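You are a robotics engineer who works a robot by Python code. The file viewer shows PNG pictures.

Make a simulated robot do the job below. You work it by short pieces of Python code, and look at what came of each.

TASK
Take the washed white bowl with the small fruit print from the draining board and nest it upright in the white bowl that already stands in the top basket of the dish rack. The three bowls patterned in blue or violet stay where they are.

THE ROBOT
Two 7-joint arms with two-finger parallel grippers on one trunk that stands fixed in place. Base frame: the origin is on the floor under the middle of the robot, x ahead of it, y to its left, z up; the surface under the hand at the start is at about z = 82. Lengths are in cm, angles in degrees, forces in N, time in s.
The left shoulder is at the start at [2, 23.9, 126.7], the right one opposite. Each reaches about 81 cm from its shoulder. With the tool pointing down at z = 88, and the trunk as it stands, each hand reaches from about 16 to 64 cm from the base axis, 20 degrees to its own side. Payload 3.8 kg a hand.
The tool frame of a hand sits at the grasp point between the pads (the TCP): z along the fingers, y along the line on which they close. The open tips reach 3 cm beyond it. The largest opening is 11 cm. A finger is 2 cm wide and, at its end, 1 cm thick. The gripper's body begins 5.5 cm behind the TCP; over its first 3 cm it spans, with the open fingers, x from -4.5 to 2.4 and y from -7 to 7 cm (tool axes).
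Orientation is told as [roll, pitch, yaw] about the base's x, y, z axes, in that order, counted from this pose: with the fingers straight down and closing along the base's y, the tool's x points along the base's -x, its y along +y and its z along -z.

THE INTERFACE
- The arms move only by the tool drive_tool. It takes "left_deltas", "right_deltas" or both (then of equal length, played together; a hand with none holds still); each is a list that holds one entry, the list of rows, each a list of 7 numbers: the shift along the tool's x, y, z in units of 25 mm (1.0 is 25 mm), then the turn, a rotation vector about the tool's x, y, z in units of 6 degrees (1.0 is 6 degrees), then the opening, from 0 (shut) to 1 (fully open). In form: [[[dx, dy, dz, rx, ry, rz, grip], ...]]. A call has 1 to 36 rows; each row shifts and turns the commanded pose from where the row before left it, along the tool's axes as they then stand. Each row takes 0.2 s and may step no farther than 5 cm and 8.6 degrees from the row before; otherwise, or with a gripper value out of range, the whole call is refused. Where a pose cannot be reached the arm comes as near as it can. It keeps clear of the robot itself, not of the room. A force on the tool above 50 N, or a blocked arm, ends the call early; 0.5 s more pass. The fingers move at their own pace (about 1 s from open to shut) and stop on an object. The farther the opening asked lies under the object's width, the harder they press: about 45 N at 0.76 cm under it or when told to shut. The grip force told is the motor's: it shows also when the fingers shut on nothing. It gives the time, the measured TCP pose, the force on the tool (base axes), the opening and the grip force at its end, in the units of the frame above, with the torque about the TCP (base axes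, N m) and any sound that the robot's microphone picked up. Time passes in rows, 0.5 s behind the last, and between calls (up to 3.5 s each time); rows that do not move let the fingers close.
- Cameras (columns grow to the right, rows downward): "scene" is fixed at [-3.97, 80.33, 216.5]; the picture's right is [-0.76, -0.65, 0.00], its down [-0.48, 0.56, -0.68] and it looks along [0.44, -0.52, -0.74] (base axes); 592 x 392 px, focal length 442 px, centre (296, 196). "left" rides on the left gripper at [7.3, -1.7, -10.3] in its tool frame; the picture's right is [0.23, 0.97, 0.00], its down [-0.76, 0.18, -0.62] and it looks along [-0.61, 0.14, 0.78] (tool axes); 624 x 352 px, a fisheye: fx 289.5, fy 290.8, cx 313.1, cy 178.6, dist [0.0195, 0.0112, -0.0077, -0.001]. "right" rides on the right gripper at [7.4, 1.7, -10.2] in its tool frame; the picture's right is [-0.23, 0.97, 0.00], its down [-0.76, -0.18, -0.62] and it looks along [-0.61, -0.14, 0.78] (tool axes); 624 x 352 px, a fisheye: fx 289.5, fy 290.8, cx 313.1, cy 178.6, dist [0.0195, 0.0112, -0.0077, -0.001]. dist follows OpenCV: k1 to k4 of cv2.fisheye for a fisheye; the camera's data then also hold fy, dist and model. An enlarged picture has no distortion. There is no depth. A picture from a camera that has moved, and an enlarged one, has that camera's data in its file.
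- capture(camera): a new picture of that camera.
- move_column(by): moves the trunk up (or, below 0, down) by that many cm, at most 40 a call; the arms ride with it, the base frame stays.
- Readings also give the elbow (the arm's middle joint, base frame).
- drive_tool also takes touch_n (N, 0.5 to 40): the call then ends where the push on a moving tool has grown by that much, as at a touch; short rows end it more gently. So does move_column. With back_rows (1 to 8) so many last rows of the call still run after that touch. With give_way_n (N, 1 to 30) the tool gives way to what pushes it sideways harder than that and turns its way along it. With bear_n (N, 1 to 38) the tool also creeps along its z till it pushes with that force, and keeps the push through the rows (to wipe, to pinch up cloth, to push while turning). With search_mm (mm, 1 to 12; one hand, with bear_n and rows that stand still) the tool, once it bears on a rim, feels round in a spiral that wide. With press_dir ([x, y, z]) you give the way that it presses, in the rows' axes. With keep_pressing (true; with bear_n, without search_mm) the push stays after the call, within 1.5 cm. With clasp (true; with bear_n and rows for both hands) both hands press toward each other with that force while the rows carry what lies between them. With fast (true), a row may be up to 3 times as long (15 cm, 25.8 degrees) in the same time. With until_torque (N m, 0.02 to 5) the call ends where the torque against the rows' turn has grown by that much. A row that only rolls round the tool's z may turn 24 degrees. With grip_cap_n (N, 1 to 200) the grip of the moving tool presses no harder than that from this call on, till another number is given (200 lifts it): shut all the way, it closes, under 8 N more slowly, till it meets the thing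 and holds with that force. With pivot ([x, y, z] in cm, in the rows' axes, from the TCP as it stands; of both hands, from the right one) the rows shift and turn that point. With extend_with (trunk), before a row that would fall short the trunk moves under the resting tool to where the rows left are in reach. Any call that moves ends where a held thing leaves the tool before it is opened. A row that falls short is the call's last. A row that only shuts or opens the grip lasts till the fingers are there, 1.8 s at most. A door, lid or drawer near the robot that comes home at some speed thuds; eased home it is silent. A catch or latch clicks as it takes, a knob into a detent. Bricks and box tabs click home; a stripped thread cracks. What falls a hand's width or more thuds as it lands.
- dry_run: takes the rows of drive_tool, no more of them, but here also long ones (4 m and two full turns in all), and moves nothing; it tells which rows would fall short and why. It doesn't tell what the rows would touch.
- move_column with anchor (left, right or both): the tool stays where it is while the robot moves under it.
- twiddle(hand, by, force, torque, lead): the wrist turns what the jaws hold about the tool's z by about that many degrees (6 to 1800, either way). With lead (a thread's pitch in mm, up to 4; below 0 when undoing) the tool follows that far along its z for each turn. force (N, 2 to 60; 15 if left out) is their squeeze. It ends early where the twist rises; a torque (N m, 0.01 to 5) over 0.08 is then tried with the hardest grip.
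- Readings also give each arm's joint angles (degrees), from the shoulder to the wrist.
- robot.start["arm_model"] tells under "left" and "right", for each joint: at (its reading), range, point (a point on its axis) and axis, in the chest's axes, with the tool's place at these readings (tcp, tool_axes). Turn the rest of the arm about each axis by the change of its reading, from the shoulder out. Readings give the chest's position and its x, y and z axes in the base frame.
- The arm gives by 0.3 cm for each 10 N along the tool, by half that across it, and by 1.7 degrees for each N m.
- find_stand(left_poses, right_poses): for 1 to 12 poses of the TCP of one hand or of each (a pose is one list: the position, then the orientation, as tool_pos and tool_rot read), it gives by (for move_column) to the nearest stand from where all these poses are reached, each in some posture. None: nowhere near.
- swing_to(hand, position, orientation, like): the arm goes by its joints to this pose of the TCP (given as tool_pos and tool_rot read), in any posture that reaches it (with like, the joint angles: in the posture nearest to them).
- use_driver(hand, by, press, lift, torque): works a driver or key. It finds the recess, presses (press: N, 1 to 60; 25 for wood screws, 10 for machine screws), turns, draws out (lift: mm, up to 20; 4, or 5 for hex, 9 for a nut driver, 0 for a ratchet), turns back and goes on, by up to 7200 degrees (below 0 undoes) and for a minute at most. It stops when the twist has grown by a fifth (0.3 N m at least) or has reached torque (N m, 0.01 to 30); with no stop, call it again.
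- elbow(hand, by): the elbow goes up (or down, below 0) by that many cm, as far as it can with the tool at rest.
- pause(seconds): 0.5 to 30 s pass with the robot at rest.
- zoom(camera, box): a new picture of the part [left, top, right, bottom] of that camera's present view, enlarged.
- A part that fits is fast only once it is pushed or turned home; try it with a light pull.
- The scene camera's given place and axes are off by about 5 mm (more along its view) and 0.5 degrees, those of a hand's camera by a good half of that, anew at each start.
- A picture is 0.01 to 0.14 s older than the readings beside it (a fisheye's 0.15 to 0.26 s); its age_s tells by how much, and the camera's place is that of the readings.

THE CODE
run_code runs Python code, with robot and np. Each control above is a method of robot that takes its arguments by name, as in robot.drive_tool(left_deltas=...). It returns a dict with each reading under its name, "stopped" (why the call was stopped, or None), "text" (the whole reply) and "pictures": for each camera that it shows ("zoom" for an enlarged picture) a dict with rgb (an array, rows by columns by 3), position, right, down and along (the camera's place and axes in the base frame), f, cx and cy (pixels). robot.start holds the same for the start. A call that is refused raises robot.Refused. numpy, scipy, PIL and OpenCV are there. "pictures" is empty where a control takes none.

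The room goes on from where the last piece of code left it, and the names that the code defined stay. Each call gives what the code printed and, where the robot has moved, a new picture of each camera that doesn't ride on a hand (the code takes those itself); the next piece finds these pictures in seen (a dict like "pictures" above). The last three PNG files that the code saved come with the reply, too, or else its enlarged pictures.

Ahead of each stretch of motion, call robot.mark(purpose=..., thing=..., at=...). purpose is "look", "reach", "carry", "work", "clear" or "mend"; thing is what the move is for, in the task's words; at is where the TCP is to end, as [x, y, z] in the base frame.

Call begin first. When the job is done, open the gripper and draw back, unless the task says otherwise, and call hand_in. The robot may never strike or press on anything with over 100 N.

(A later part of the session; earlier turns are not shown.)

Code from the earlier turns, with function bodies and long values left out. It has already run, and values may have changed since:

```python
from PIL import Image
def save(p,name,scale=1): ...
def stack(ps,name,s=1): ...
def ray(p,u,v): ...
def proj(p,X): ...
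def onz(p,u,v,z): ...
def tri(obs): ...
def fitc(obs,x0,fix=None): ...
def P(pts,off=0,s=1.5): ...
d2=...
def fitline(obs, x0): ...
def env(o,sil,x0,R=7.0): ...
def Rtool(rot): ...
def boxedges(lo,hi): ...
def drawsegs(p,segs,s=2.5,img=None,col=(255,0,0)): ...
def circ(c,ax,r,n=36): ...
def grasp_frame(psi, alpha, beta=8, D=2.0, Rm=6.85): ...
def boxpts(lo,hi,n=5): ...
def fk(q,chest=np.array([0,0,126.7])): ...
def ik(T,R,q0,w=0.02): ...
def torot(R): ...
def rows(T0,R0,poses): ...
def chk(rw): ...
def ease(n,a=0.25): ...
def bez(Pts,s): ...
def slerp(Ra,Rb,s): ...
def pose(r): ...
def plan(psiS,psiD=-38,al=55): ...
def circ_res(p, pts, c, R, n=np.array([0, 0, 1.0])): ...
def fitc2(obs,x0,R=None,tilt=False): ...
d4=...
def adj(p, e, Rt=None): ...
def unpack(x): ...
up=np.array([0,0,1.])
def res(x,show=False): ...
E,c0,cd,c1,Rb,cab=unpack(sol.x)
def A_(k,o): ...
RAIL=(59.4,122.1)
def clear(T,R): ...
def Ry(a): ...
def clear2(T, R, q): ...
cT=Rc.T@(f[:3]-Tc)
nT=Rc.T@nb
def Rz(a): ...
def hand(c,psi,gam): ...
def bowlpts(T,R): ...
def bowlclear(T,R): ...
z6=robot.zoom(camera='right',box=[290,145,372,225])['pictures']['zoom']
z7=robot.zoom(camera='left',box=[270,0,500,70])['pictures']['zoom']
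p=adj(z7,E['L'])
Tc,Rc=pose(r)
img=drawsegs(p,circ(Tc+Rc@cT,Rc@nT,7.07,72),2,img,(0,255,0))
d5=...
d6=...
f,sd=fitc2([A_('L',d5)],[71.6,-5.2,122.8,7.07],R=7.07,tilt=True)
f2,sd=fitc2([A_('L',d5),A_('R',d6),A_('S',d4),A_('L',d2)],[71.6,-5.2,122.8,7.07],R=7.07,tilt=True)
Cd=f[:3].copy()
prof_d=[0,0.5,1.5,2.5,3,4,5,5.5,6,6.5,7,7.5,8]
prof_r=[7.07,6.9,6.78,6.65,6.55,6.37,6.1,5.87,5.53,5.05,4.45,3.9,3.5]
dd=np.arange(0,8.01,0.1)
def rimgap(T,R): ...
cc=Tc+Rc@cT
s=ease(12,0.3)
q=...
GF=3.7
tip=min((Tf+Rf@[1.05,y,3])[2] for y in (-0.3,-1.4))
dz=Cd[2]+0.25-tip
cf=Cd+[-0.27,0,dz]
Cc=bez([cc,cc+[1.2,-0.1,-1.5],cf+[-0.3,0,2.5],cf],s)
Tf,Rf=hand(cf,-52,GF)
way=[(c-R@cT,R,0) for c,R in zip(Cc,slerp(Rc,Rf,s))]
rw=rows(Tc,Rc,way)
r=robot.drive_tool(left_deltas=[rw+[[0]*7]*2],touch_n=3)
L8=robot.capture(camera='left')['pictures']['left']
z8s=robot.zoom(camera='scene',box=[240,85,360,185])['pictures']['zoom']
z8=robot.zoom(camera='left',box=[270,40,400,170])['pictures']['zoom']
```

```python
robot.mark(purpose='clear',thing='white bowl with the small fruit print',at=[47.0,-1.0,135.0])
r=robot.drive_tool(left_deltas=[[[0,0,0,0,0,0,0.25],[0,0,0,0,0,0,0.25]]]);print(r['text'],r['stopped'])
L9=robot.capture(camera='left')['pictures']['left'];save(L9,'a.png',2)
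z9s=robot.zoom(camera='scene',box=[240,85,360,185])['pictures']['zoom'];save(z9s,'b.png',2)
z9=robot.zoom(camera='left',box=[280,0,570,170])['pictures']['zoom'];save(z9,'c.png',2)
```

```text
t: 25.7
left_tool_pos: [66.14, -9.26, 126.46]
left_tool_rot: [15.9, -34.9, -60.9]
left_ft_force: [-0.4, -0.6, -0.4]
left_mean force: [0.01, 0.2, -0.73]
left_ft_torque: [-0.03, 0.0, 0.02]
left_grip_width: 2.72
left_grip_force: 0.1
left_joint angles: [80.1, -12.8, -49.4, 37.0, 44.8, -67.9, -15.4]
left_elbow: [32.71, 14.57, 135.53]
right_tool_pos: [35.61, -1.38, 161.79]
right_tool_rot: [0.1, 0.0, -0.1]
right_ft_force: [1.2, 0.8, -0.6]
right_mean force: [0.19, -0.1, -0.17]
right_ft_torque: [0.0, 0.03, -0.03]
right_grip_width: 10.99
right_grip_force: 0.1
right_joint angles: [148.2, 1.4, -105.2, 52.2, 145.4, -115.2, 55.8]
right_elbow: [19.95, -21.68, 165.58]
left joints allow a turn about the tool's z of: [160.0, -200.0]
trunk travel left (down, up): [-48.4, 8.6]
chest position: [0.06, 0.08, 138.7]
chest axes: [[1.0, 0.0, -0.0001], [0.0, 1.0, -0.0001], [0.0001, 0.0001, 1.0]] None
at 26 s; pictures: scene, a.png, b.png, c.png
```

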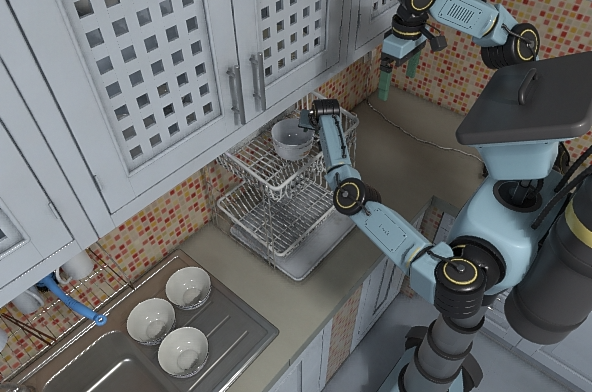

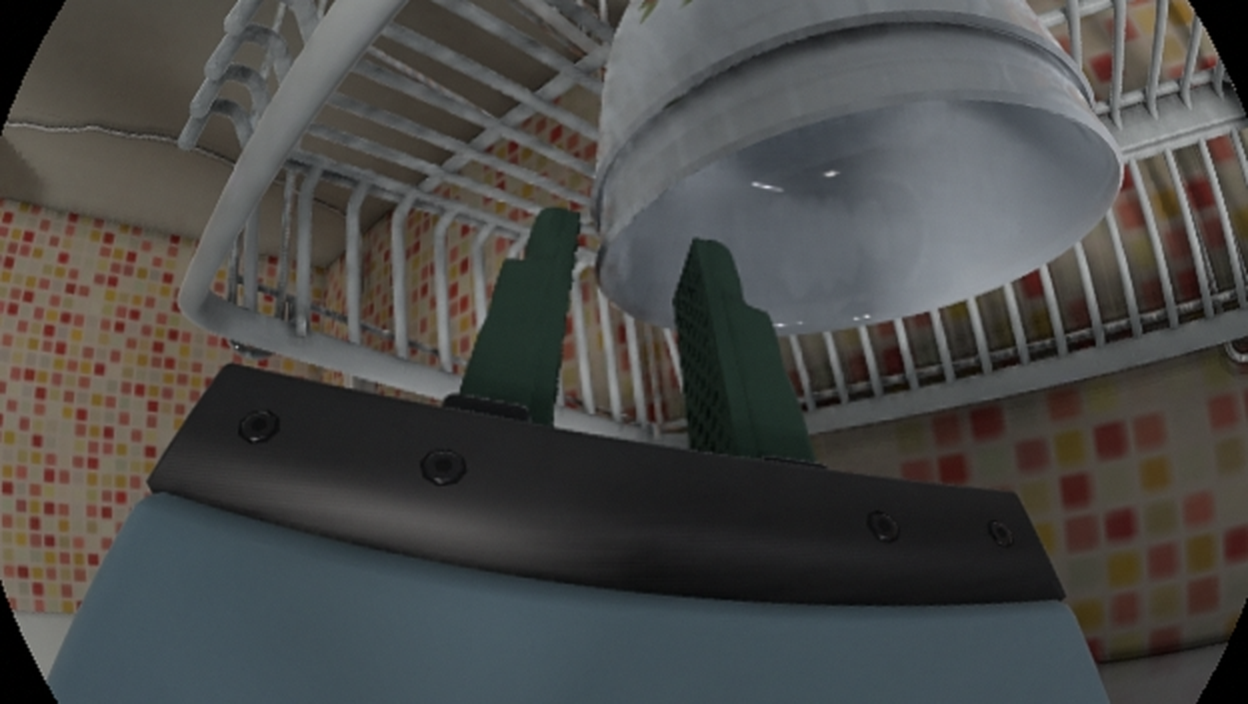

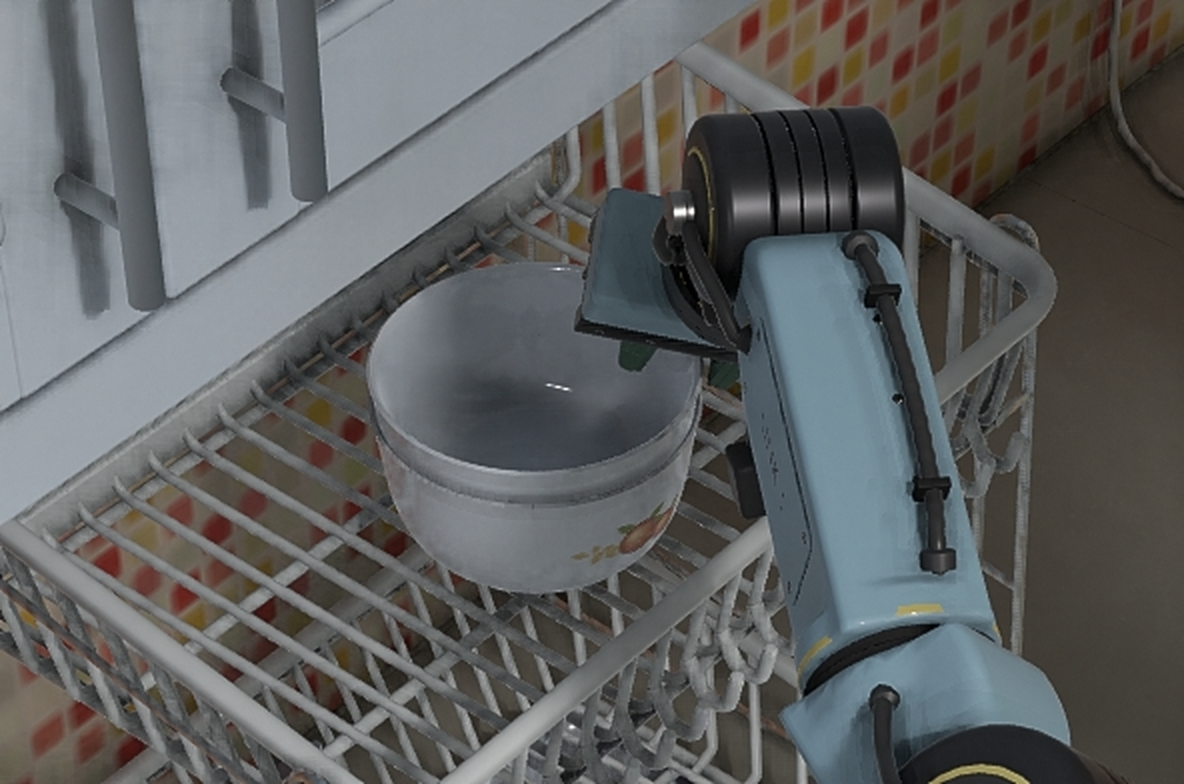

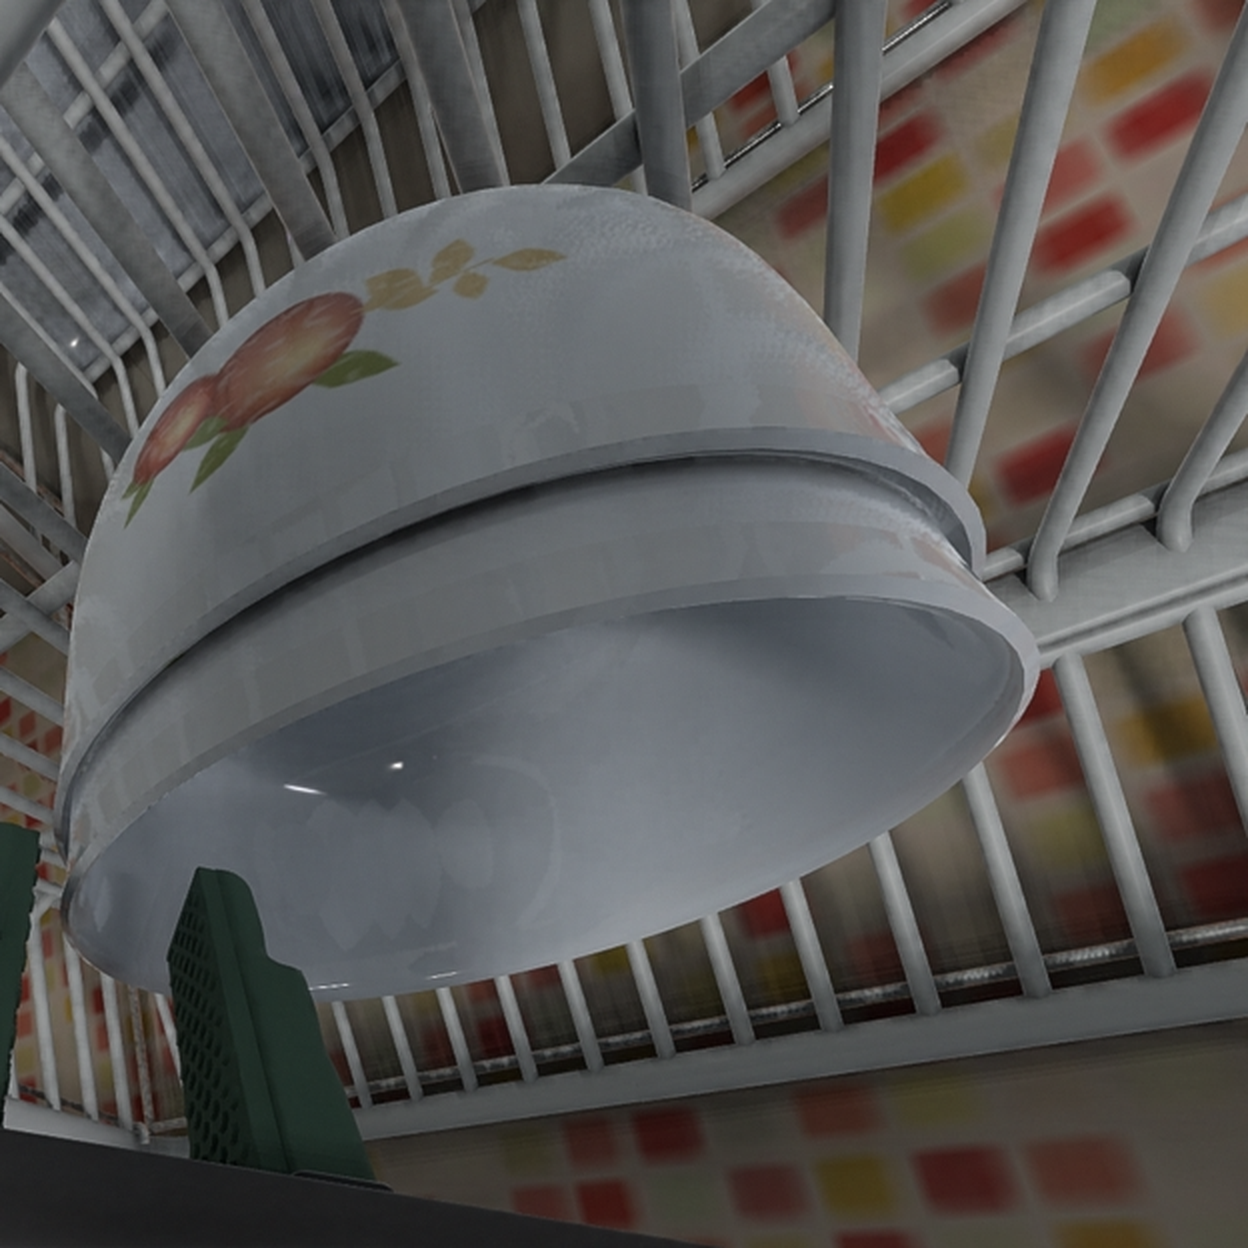

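```python
e1=(z9,P([(62,915),(100,850),(220,745),(400,655),(600,598),(800,573),(950,583),(1025,622),(1040,675),(1000,745),(880,835),(700,918),(500,977),(350,1001),(140,988)],0,2))
f,sd=fitc2([A_('L',e1)],[71.6,-5.2,124.5,7.07],R=7.07,tilt=True);print('nested rim',f,f[4:]*57.3,sd)
Cn=f[:3];Tc,Rc=pose(r)
tip0=Tc+Rc@[1,0,3]
s=ease(15,0.35);Tp_=bez([tip0,tip0+[-0.2,0,7.5],tip0+[-8,3,6.5],tip0+[-19,8,8]],s)
way=[]
for p_,k in zip(Tp_,s):
    u=np.clip((p_[2]-tip0[2])/5.5,0,1)
    R=Ry(-14*u)@Rc;g=0.25+0.75*np.clip((k-0.42)/0.45,0,1)
    way.append((p_-R@[1,0,3],R,float(g)))
ok=True
for T,R,g in way:
    w=g*5.5;F=np.vstack([boxpts([-1.05,w,-5.5],[1.05,w+1.6,3],9),boxpts([-1.05,-w-1.6,-5.5],[1.05,-w,3],9)])[:,:3]@R.T+T
    X=F-Cn;gb=np.hypot(np.hypot(X[:,0],X[:,1])-6.9,np.maximum(X[:,2],0)).min()-0.2
    gr=np.hypot(F[:,0]-RAIL[0],np.maximum(F[:,2]-RAIL[1],0)).min()-0.7
    cl=clear(T,R);print(T.round(1),round(g,2),cl,round(gb,2),round(gr,2));ok&=gb>0.3 and cl[1]>1.5 and cl[3]>1.5 and gr>1.5
rw=rows(Tc,Rc,way);d=robot.dry_run(left_deltas=[rw])['text'];print(chk(rw),d,ok)
if ok and 'every row' in d:
    robot.mark(purpose='clear',thing='white bowl with the small fruit print',at=[float(v) for v in way[-1][0]])
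    r=robot.drive_tool(left_deltas=[rw]);print(r['text'][:330],r['stopped'])
    za_=robot.zoom(camera='scene',box=[210,85,370,205])['pictures']['zoom'];save(za_,'a.png',2)
    zb_=robot.zoom(camera='scene',box=[110,250,270,392])['pictures']['zoom'];save(zb_,'b.png',2)
    LA=robot.capture(camera='left')['pictures']['left'];save(LA,'c.png',2)
```

```text
nested rim [ 71.47  -4.99 124.64   7.07  -0.01   0.01] [-0.57  0.34] 0.032
[ 66.1  -9.3 126.8] 0.25 ('wrist', 2.1, 'fing', 4.4) 0.46 4.5
[ 65.9  -9.2 127.6] 0.25 ('wrist', 2.8, 'fing', 4.7) 0.5 4.84
[ 65.3  -9.1 129. ] 0.25 ('wrist', 4.1, 'fing', 5.1) 1.19 5.27
[ 64.1  -8.7 130.4] 0.25 ('body', 3.5, 'fing', 5.4) 2.69 5.49
[ 62.4  -8.1 131.5] 0.25 ('body', 3.7, 'fing', 5.4) 4.2 5.5
[ 60.5  -7.3 132.2] 0.25 ('body', 4.5, 'fing', 5.6) 5.54 5.67
[ 58.5  -6.5 132.7] 0.31 ('body', 5.5, 'fing', 6.1) 6.67 6.08
[ 56.5  -5.7 133. ] 0.46 ('body', 6.8, 'fing', 7.0) 7.93 6.99
[ 54.5  -4.8 133.2] 0.61 ('body', 8.4, 'fing', 8.2) 9.28 8.24
[ 52.6  -4.  133.4] 0.76 ('body', 10.2, 'fing', 9.4) 10.74 9.87
[ 50.6  -3.1 133.6] 0.9 ('body', 12.0, 'fing', 10.5) 12.28 10.76
[ 48.9  -2.4 133.8] 1.0 ('body', 13.6, 'fing', 11.5) 13.74 11.61
[ 47.6  -1.8 134. ] 1.0 ('fing', 14.8, 'fing', 12.4) 14.95 12.34
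[ 46.8  -1.4 134.1] 1.0 ('fing', 15.4, 'fing', 13.0) 15.75 12.86
[ 46.5  -1.3 134.1] 1.0 ('fing', 15.6, 'fing', 13.3) 16.03 13.04
(15, np.float64(2.17), np.float64(3.91)) every row is in reach True
t: 29.1
left_tool_pos: [46.41, -1.21, 134.02]
left_tool_rot: [32.0, -40.2, -70.6]
left_ft_force: [-0.4, -0.8, -0.1]
left_ft_torque: [-0.01, 0.01, 0.02]
left_grip_width: 10.97
left_grip_force: 0.1
left_joint angles: [67.9, 13.6, -52.1, 117.3, 37.5, -99.5, 15.7]
left_elbow: [32.24, 29.28, 128.22]
right_tool_pos: [35.6, -1.38, 161. None
at 29 s; pictures: scene, a.png, b.png, c.png
```

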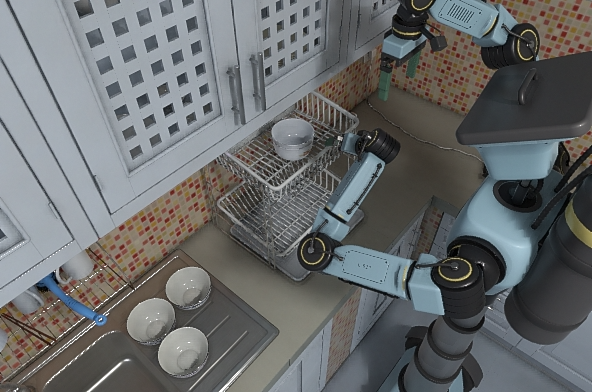

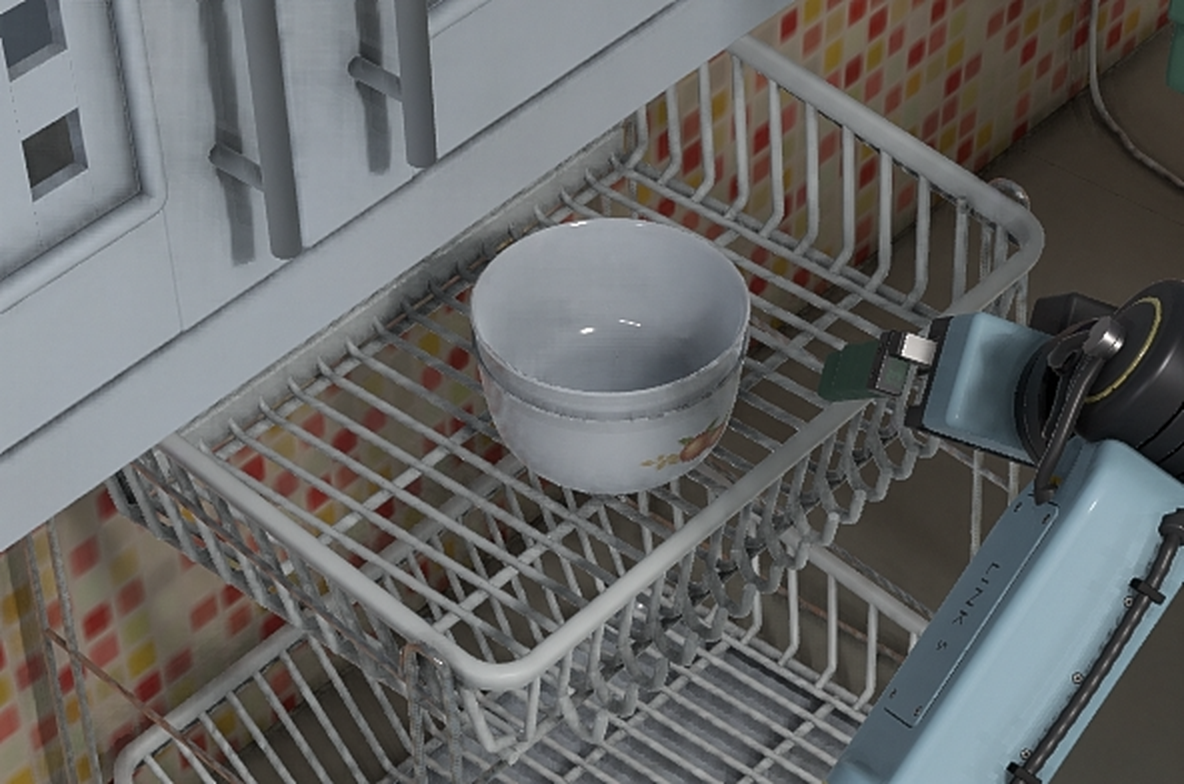

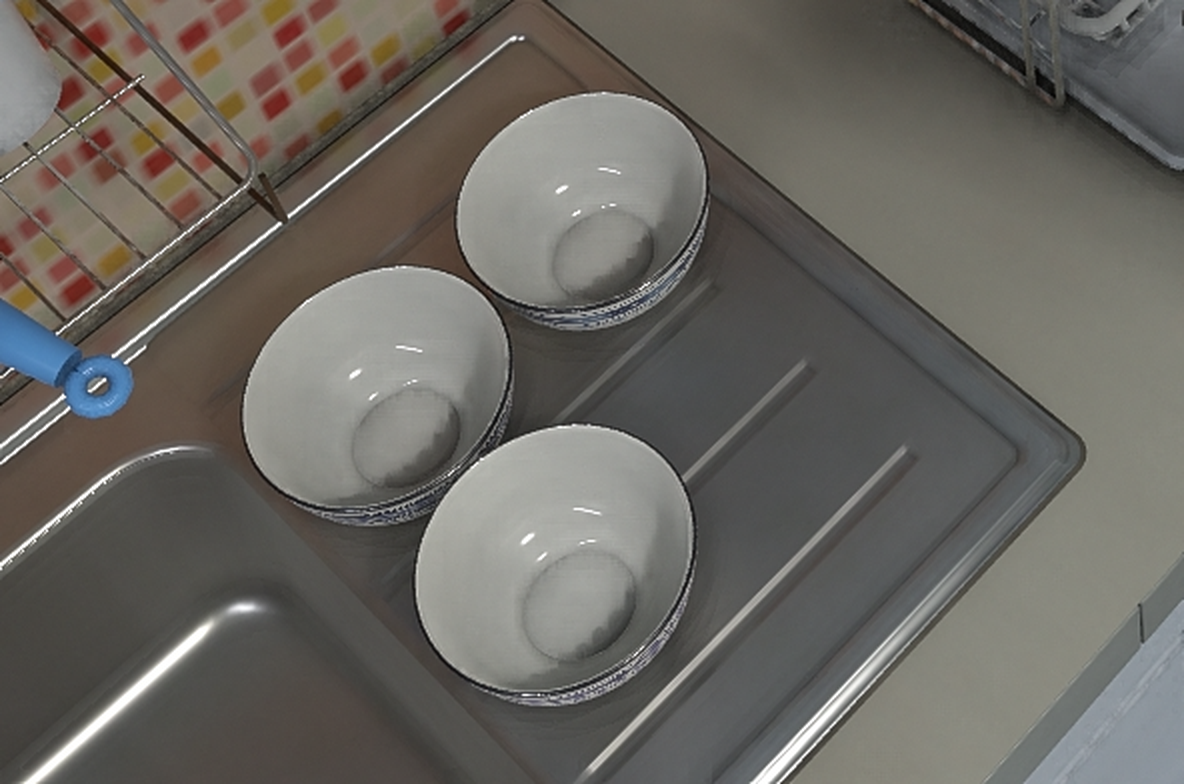

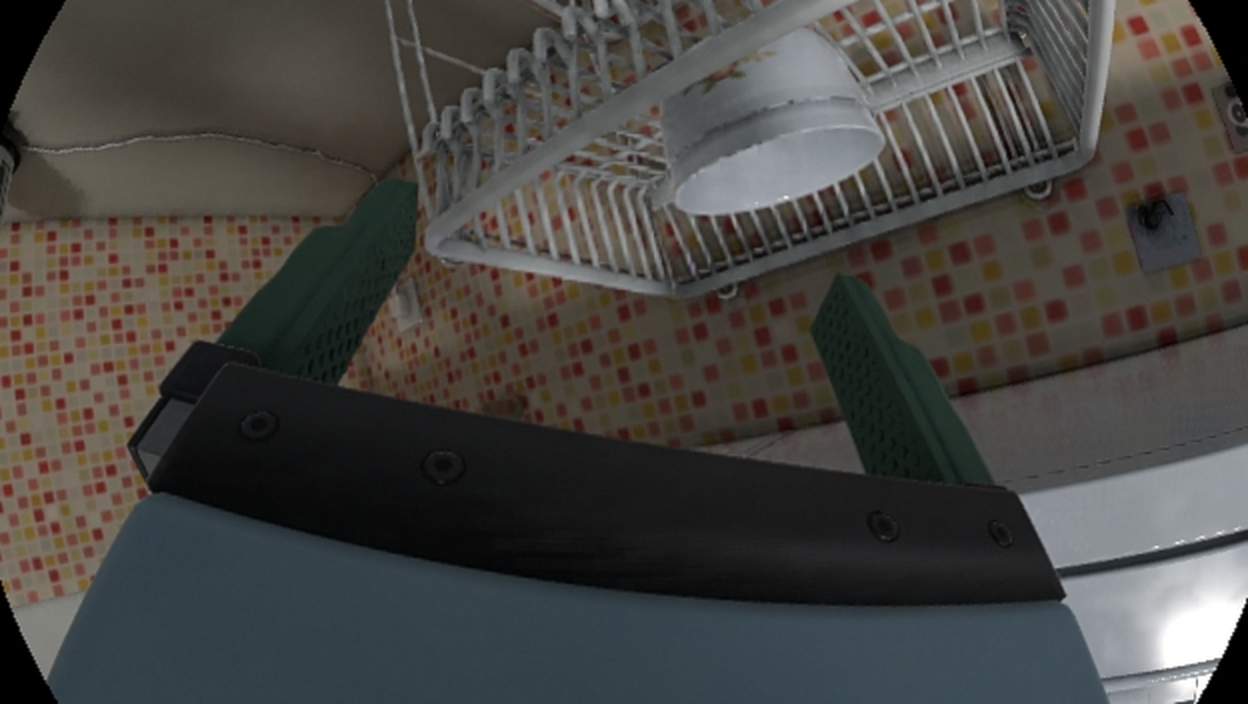

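Request:
hand_in()

```text
Handed in.
```

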